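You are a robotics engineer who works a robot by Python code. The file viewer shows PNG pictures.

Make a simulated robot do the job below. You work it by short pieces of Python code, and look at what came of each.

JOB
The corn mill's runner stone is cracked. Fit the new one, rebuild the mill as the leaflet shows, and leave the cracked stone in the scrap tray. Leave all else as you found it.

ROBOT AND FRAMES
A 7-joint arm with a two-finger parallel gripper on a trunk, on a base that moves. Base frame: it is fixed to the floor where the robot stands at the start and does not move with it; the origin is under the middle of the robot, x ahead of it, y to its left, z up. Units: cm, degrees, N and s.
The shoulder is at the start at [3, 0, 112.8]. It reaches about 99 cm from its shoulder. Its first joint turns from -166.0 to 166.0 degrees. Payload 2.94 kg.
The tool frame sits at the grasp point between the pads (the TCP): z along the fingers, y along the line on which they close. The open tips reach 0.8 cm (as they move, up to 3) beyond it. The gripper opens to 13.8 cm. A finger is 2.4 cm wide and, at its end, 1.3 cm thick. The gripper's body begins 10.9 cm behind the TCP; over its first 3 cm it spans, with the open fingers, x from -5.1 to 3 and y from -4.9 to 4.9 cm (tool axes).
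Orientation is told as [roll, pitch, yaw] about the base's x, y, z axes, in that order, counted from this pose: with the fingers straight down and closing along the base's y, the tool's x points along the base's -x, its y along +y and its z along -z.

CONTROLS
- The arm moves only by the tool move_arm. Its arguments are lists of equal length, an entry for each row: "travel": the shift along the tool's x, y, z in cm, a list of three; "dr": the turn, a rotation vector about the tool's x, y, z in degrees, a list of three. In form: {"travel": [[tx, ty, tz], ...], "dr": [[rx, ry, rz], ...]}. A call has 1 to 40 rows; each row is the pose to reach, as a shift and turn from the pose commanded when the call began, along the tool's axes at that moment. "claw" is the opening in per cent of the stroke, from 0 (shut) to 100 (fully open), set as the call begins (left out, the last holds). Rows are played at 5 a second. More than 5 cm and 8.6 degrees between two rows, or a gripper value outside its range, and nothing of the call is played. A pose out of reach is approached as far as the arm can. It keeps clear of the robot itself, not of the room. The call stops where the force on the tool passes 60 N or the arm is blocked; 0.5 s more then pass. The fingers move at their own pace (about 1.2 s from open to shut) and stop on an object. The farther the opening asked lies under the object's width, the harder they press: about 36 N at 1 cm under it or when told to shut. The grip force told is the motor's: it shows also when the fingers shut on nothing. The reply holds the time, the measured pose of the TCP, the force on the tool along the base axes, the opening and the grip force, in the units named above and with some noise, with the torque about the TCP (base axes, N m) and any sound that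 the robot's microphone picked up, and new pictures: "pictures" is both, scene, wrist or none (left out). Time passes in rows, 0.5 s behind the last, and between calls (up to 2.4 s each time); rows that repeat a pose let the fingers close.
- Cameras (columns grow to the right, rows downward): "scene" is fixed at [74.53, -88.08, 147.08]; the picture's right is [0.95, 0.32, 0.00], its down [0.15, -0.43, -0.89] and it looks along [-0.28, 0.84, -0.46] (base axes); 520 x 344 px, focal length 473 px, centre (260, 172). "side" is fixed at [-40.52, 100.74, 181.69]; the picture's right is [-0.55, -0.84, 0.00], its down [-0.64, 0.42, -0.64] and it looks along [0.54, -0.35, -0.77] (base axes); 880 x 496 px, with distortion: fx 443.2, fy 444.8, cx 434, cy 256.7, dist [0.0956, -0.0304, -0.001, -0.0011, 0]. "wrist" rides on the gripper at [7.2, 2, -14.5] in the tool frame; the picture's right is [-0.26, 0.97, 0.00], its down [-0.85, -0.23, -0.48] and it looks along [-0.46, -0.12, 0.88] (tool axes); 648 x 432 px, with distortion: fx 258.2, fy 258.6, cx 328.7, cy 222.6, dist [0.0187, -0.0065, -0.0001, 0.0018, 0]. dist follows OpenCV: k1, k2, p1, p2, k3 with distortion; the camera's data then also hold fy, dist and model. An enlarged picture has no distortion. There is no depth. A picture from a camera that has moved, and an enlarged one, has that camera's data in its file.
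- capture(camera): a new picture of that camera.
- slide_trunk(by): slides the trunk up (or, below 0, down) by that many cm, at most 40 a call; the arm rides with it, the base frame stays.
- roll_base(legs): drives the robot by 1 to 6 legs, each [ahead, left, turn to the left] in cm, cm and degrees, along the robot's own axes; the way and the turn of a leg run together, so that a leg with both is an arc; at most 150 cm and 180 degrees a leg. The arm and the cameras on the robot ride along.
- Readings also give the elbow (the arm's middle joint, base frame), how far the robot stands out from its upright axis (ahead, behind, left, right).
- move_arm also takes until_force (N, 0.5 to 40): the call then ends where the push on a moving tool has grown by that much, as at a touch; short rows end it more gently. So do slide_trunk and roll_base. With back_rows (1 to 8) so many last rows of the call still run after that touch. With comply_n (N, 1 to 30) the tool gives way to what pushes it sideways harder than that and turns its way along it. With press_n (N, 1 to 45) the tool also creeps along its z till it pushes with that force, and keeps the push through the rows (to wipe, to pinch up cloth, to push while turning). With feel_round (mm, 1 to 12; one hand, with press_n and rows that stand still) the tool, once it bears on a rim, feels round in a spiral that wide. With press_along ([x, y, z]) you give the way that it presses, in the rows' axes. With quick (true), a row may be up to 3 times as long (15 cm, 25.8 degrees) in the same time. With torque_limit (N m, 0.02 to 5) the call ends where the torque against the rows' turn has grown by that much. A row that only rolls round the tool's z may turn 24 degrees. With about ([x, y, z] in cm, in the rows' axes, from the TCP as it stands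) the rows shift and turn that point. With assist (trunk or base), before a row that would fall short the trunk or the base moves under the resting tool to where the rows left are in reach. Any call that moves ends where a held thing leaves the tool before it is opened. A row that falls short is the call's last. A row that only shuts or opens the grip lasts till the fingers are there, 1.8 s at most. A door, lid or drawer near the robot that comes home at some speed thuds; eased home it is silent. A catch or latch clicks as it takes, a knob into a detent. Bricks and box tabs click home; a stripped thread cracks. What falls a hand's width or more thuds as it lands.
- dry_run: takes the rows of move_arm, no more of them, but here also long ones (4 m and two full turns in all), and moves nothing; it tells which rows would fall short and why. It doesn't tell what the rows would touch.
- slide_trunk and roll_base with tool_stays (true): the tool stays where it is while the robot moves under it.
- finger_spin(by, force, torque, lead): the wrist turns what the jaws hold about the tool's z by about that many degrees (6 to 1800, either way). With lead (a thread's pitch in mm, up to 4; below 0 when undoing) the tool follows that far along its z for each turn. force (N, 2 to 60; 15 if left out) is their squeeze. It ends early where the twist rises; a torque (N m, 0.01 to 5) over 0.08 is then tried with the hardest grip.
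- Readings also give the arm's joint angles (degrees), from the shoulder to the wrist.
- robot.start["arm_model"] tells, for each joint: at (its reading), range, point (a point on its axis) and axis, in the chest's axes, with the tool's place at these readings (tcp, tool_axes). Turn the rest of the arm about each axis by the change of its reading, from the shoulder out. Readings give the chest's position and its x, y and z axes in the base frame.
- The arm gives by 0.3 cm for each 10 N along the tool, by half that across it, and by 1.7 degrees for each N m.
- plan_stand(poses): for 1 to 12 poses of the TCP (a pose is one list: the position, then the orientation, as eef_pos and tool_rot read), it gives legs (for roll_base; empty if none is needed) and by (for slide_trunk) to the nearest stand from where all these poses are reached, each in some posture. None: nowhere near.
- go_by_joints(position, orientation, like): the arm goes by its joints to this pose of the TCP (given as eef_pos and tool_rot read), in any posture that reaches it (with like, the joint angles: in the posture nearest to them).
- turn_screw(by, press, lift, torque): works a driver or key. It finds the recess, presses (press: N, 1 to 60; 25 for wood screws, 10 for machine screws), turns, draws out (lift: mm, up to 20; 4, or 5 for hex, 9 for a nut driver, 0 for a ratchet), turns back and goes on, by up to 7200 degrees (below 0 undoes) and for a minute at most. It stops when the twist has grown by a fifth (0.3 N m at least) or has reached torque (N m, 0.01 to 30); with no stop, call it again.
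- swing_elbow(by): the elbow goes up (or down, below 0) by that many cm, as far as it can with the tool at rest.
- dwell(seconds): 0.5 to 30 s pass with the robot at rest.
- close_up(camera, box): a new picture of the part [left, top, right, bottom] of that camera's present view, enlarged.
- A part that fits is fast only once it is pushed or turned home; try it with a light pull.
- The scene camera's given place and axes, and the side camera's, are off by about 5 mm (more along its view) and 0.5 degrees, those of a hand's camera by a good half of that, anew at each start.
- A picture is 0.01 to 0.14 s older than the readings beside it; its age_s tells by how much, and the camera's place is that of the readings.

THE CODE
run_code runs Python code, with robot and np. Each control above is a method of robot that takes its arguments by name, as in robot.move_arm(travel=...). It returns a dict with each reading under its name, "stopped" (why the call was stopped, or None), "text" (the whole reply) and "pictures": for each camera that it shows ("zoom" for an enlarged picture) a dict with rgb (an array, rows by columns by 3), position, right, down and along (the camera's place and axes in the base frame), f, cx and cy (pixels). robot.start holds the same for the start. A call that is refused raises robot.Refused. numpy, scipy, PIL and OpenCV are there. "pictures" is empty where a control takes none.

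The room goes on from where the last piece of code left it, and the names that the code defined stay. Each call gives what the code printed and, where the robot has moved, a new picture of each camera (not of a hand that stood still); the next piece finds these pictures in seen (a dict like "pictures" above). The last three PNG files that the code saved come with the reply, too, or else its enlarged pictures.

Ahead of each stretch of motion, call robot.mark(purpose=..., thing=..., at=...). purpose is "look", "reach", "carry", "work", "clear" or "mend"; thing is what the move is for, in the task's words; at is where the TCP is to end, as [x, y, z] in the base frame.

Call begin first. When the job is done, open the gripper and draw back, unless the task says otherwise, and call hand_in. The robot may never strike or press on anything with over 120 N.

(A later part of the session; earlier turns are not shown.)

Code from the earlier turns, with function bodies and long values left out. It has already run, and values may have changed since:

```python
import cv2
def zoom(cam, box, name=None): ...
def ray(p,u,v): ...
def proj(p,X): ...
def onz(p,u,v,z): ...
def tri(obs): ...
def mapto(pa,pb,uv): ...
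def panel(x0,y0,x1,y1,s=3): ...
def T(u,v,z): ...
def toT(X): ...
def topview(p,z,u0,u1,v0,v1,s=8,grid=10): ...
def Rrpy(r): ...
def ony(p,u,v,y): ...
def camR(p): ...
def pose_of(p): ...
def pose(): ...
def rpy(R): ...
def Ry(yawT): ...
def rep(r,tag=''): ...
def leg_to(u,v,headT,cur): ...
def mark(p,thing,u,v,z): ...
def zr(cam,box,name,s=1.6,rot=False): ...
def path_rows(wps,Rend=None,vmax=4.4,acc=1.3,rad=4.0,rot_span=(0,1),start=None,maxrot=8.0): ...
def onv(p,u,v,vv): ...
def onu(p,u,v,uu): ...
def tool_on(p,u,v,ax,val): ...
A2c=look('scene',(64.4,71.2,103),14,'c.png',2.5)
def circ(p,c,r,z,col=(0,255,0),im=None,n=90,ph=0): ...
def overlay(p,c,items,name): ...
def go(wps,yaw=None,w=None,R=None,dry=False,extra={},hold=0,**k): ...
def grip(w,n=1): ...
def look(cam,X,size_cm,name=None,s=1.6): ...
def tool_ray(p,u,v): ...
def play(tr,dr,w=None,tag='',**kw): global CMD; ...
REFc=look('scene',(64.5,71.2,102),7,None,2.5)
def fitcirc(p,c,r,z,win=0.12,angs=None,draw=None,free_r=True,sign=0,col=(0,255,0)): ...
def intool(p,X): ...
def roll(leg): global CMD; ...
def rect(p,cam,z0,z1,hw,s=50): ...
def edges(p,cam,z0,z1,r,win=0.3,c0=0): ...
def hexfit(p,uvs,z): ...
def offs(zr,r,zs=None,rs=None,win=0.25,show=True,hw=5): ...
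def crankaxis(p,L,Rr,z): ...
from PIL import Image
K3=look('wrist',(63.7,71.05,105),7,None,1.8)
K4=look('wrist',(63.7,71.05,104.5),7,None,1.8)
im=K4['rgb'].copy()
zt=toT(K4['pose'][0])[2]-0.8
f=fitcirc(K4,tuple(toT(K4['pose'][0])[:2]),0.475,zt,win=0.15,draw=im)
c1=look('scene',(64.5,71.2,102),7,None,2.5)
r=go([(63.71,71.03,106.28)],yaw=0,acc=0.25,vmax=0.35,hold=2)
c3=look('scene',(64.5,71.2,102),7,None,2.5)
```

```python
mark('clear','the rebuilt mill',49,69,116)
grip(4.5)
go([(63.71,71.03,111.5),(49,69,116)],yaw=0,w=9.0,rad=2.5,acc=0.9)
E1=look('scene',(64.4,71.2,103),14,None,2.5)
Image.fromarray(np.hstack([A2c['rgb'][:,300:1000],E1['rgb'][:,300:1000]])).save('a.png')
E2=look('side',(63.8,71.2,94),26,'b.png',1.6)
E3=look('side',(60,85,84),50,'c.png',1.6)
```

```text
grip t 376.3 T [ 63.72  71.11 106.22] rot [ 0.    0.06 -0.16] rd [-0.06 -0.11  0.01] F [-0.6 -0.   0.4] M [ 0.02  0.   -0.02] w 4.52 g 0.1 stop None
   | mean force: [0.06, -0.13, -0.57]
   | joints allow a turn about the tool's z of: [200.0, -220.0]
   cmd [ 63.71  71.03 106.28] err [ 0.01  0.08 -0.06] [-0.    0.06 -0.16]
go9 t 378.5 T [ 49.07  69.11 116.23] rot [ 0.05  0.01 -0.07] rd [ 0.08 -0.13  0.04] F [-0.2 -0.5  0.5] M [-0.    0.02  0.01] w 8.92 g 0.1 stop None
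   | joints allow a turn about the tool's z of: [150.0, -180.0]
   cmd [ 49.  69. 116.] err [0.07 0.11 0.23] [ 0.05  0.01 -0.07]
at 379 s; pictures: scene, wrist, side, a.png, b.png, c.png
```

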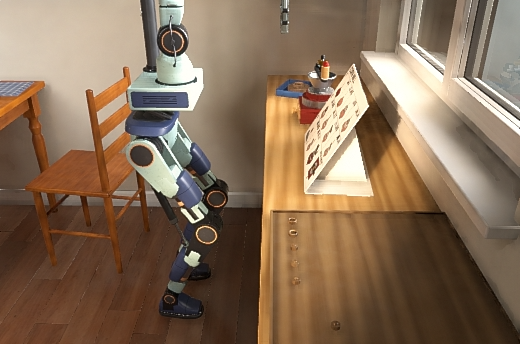

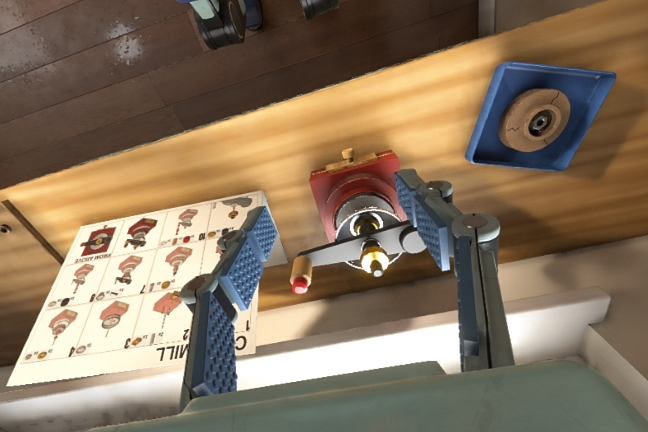

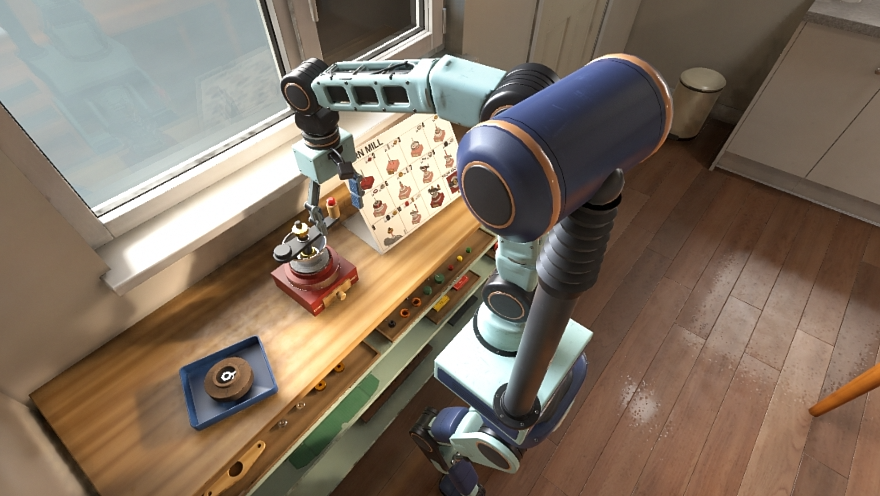

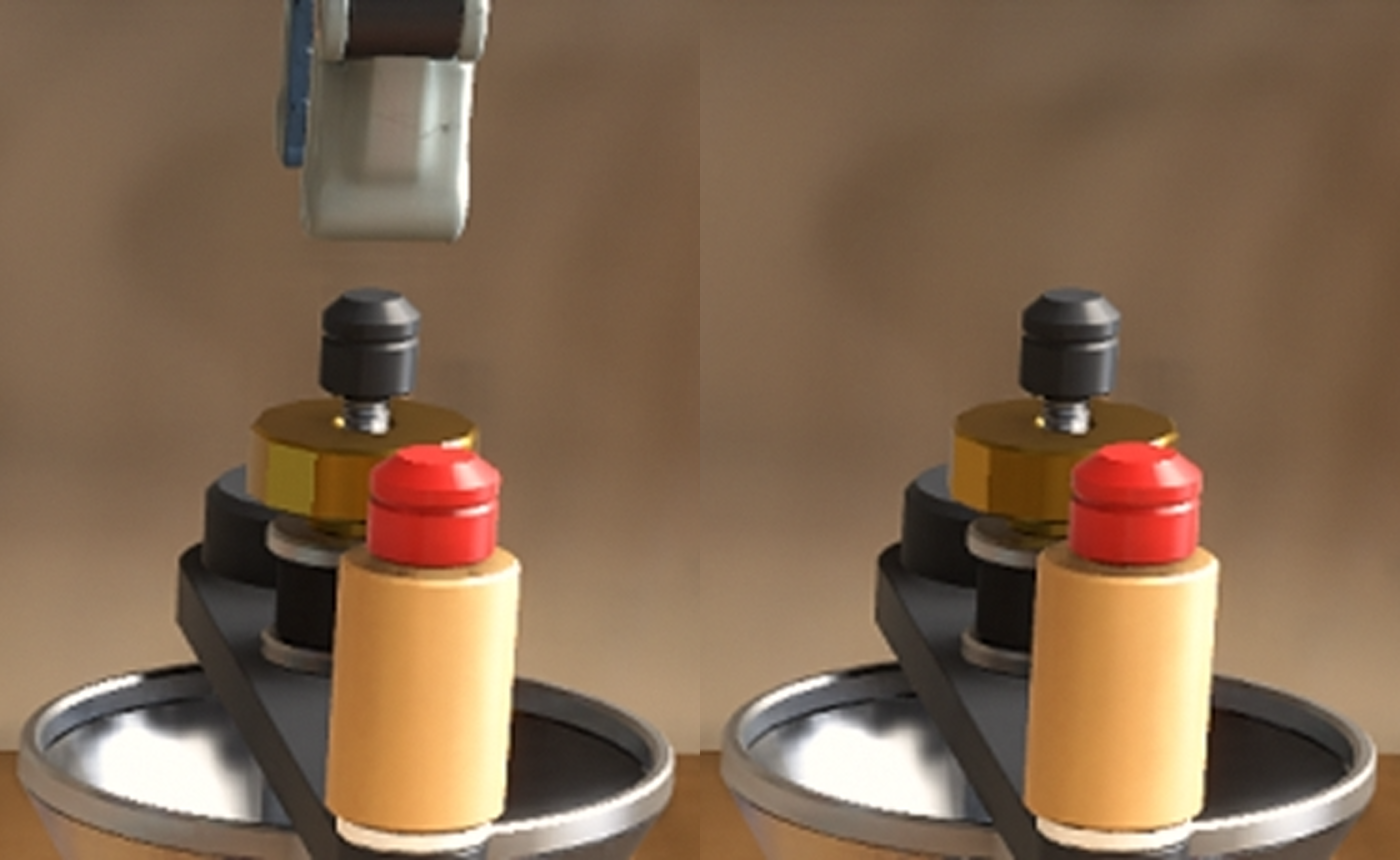

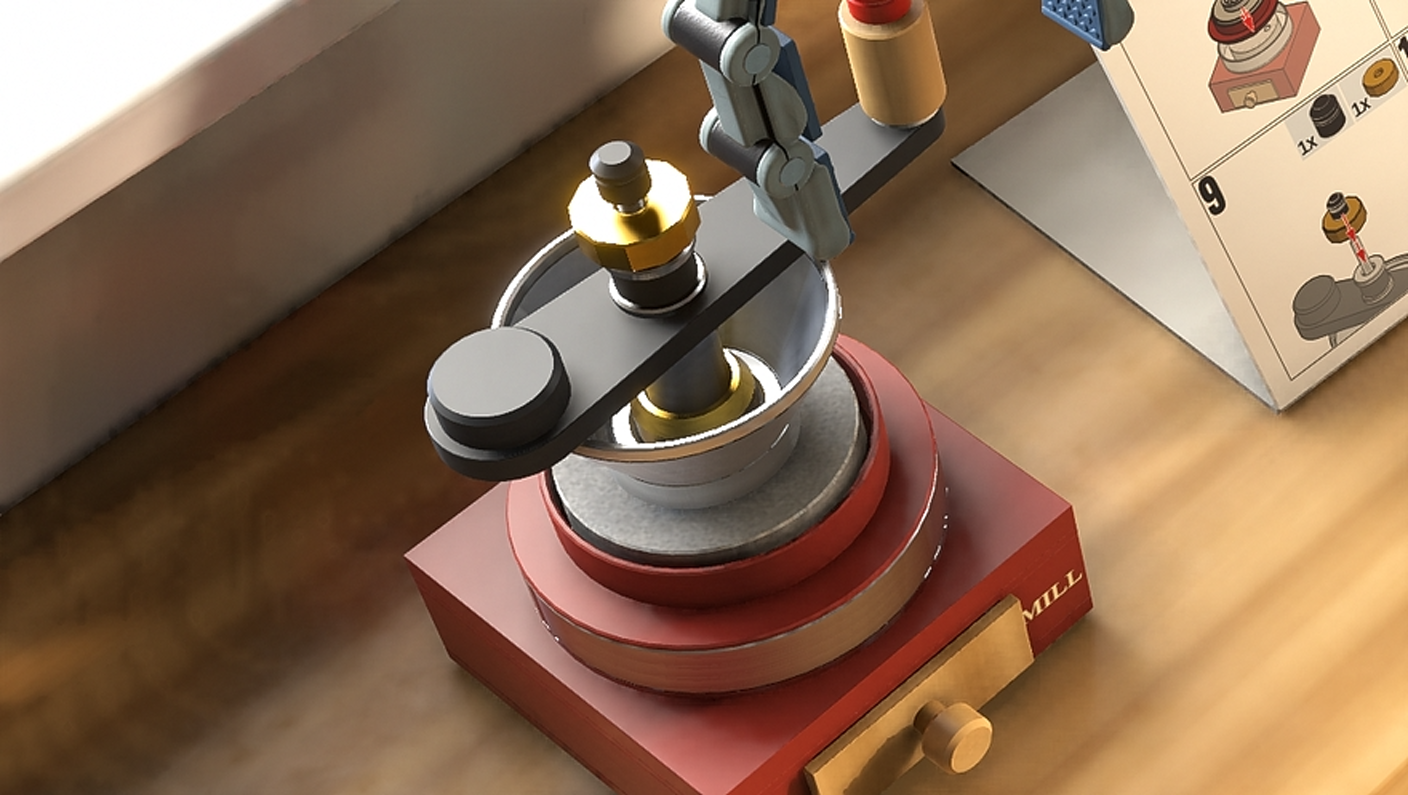

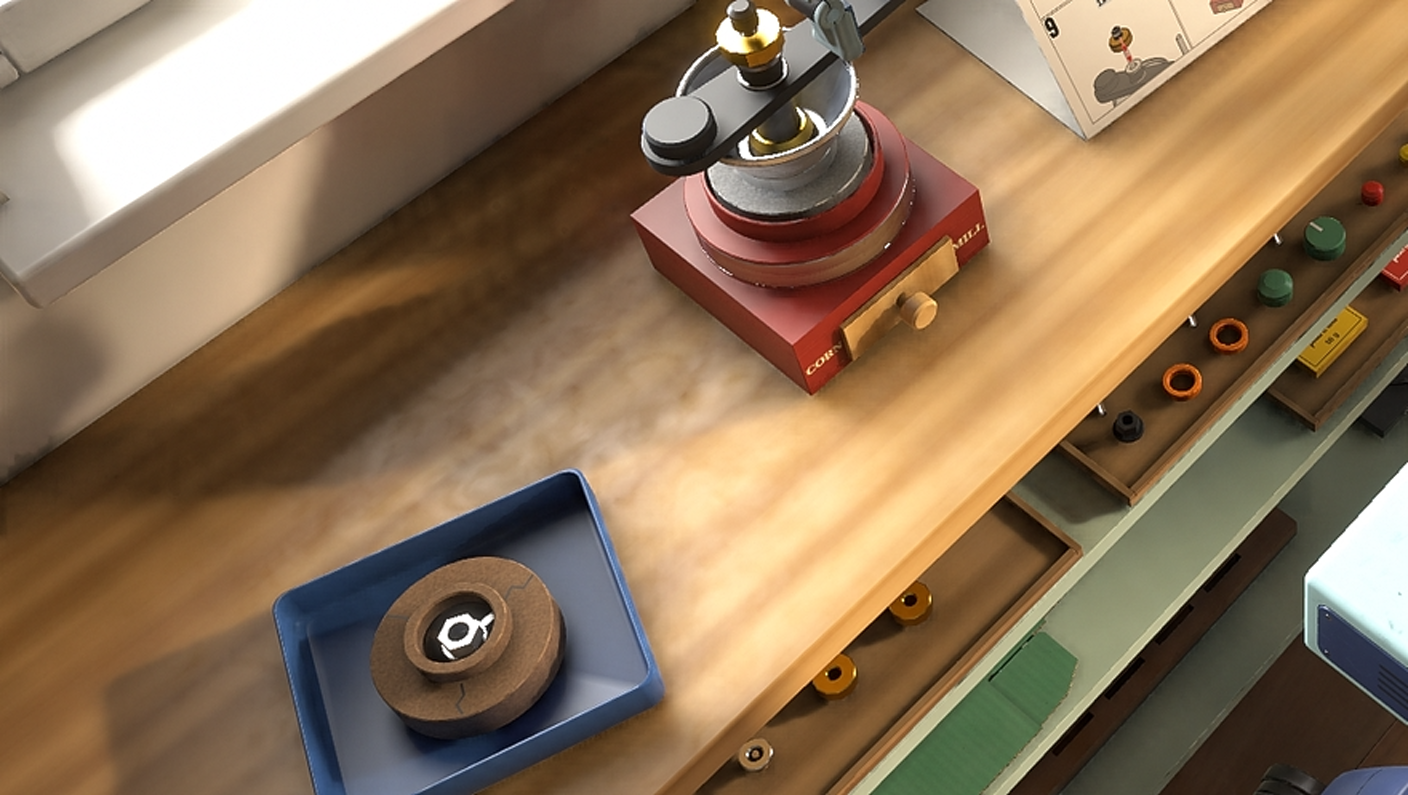

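```python
Lw=look('wrist',(62,31,92),42,None,2.6)
Image.fromarray(Lw['rgb'][::-1,::-1]).save('a.png')
sp=robot.start['pictures']; print(sp.keys())
rows=[]
for cam in ('side','scene'):
    if cam in sp:
        n=robot.capture(camera=cam)['pictures'][cam]['rgb']
        im=np.hstack([sp[cam]['rgb'],n]); im=cv2.resize(im,(1760,int(im.shape[0]*1760/im.shape[1])))
        rows.append(im)
Image.fromarray(np.vstack(rows)).save('b.png')
Mw=look('wrist',(63.7,71,95),22,None,2.0)
Image.fromarray(Mw['rgb'][::-1,::-1]).save('c.png')
```

```text
dict_keys(['scene', 'wrist', 'side'])
at 379 s; pictures: a.png, b.png, c.png
```

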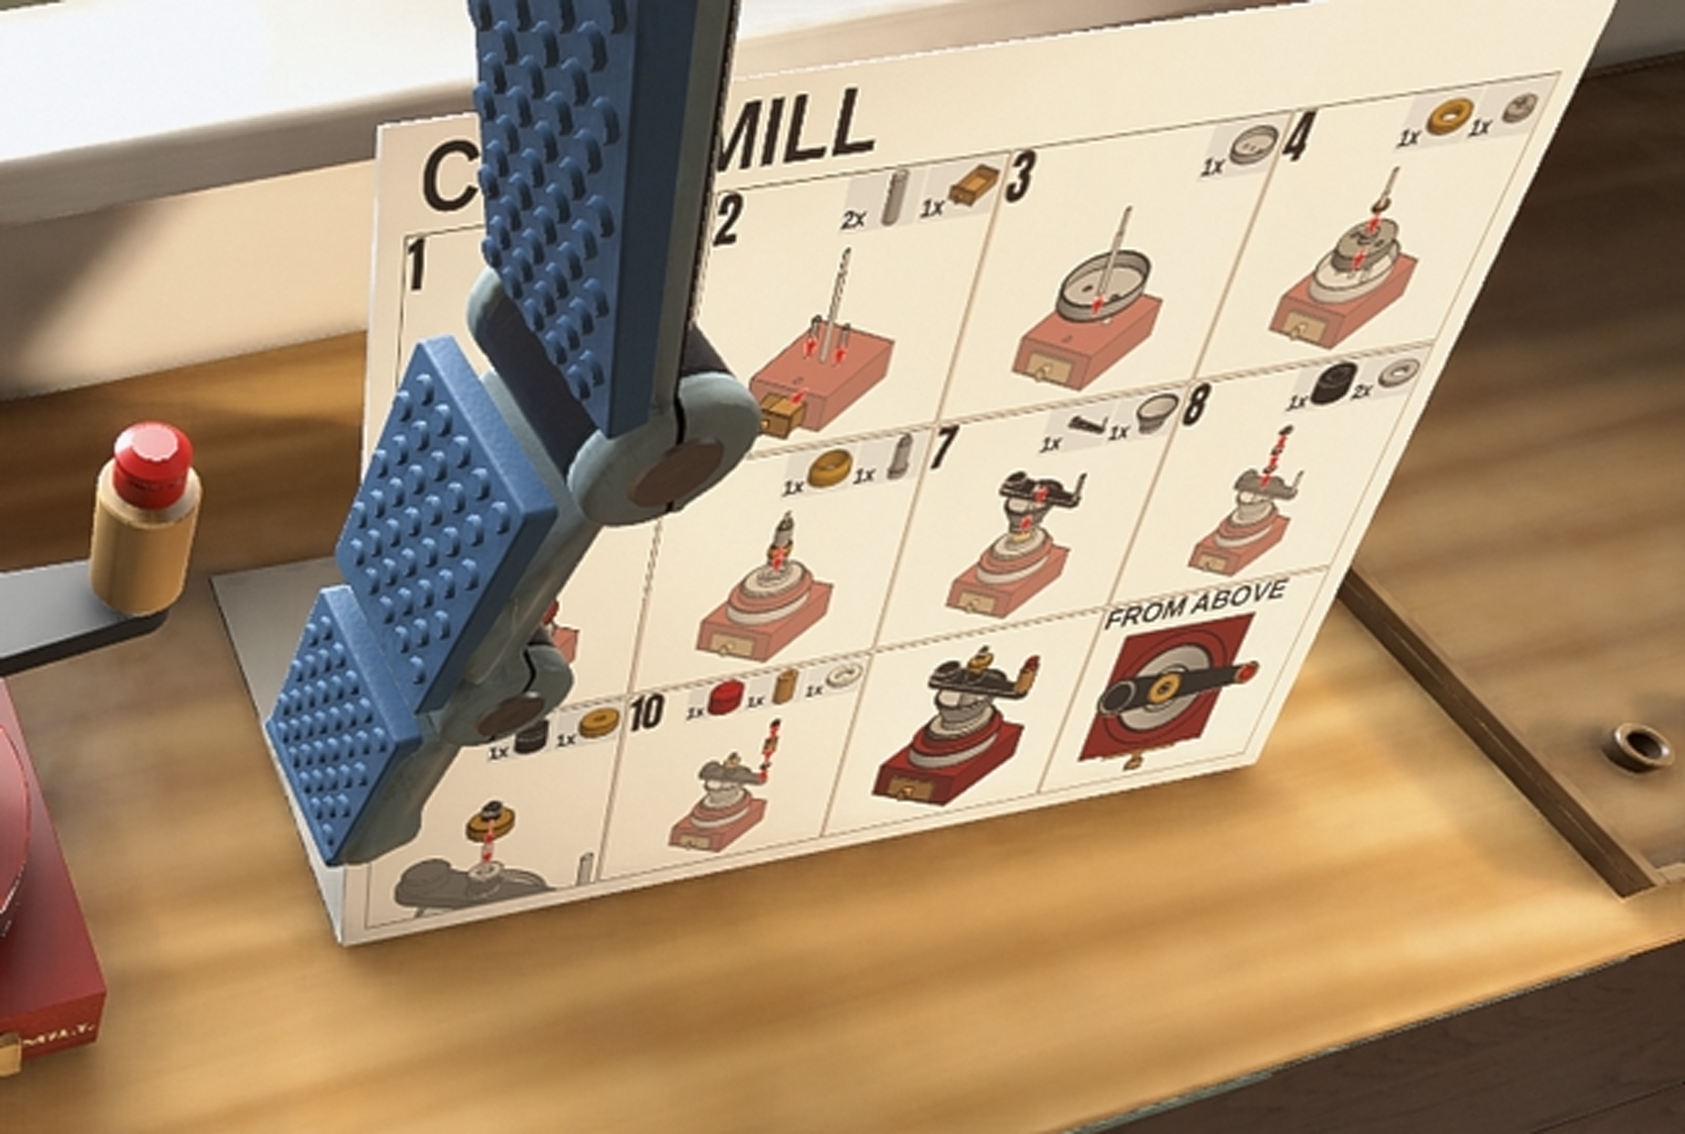

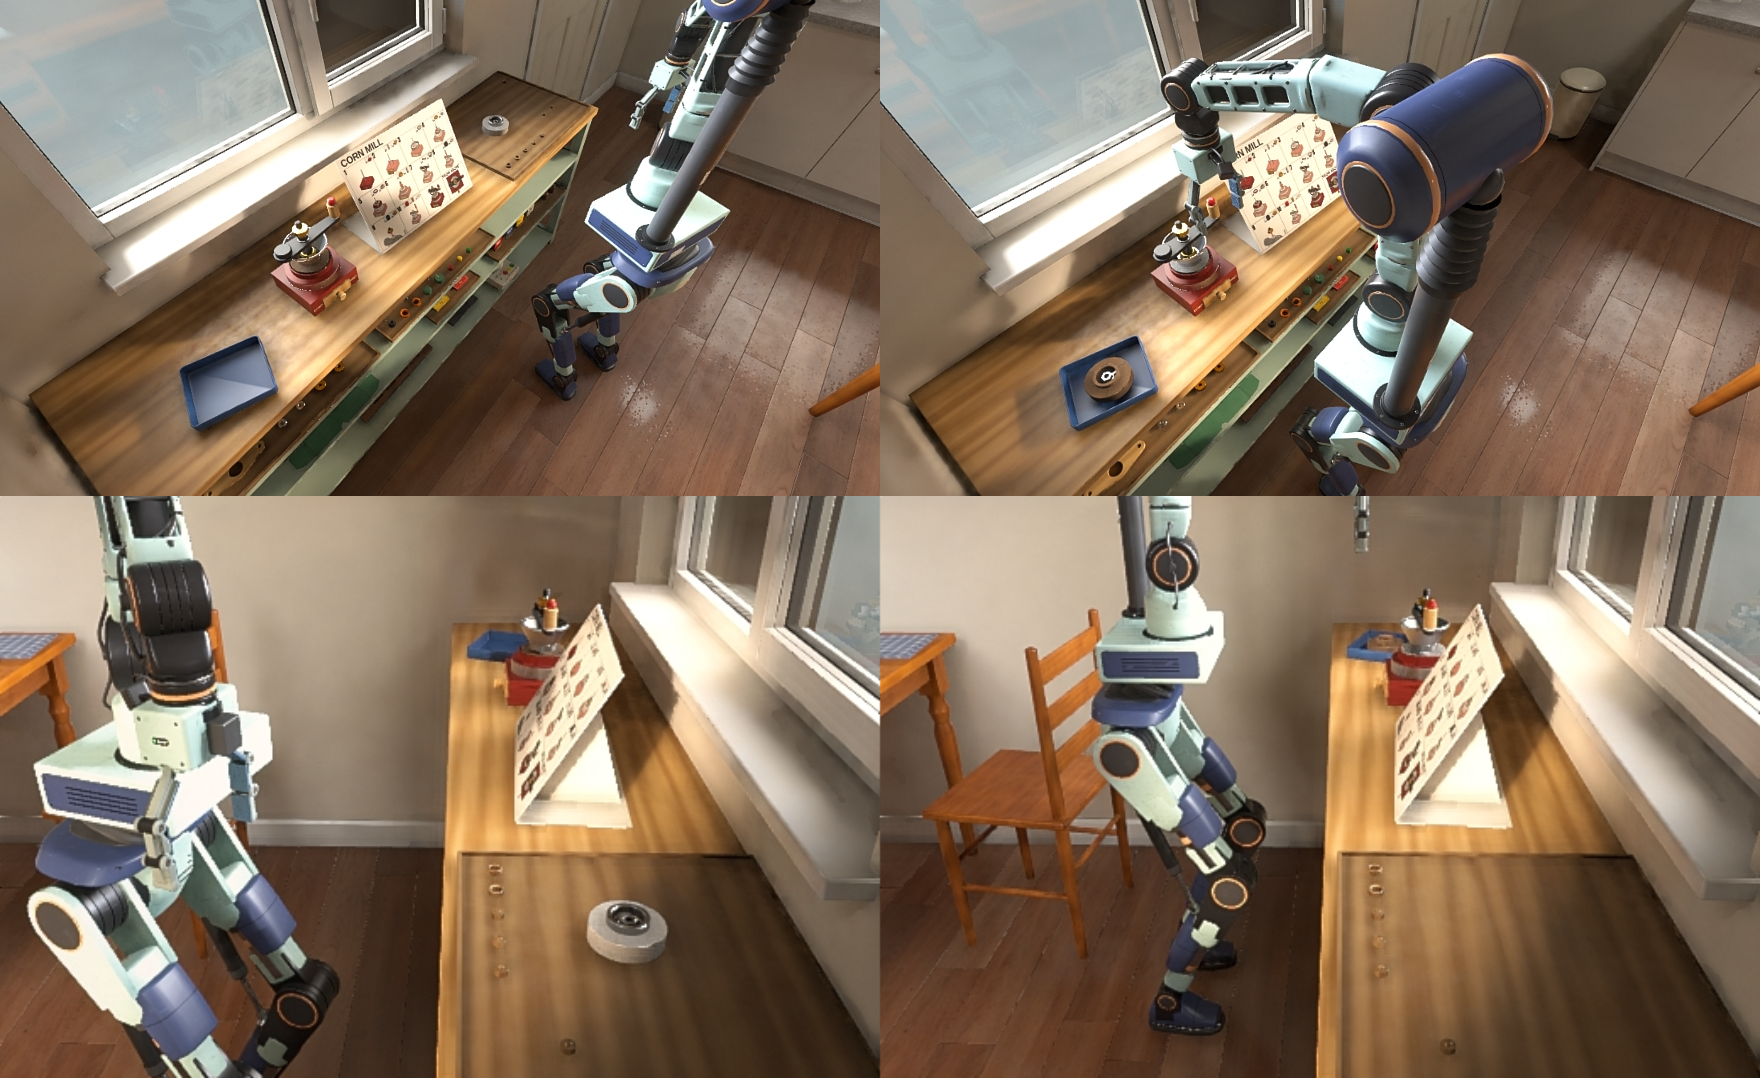

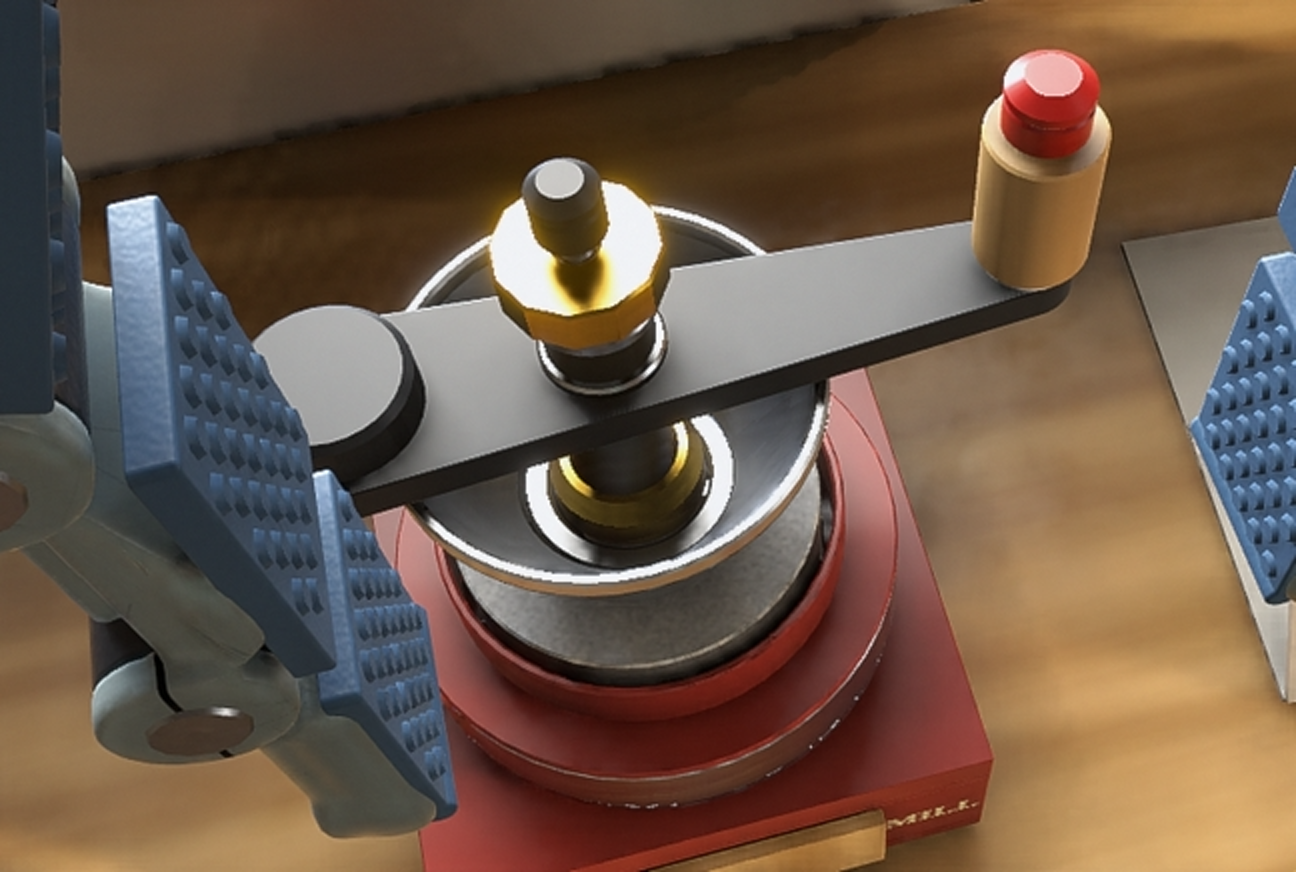

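Request:
hand_in()

```text
Handed in.
```

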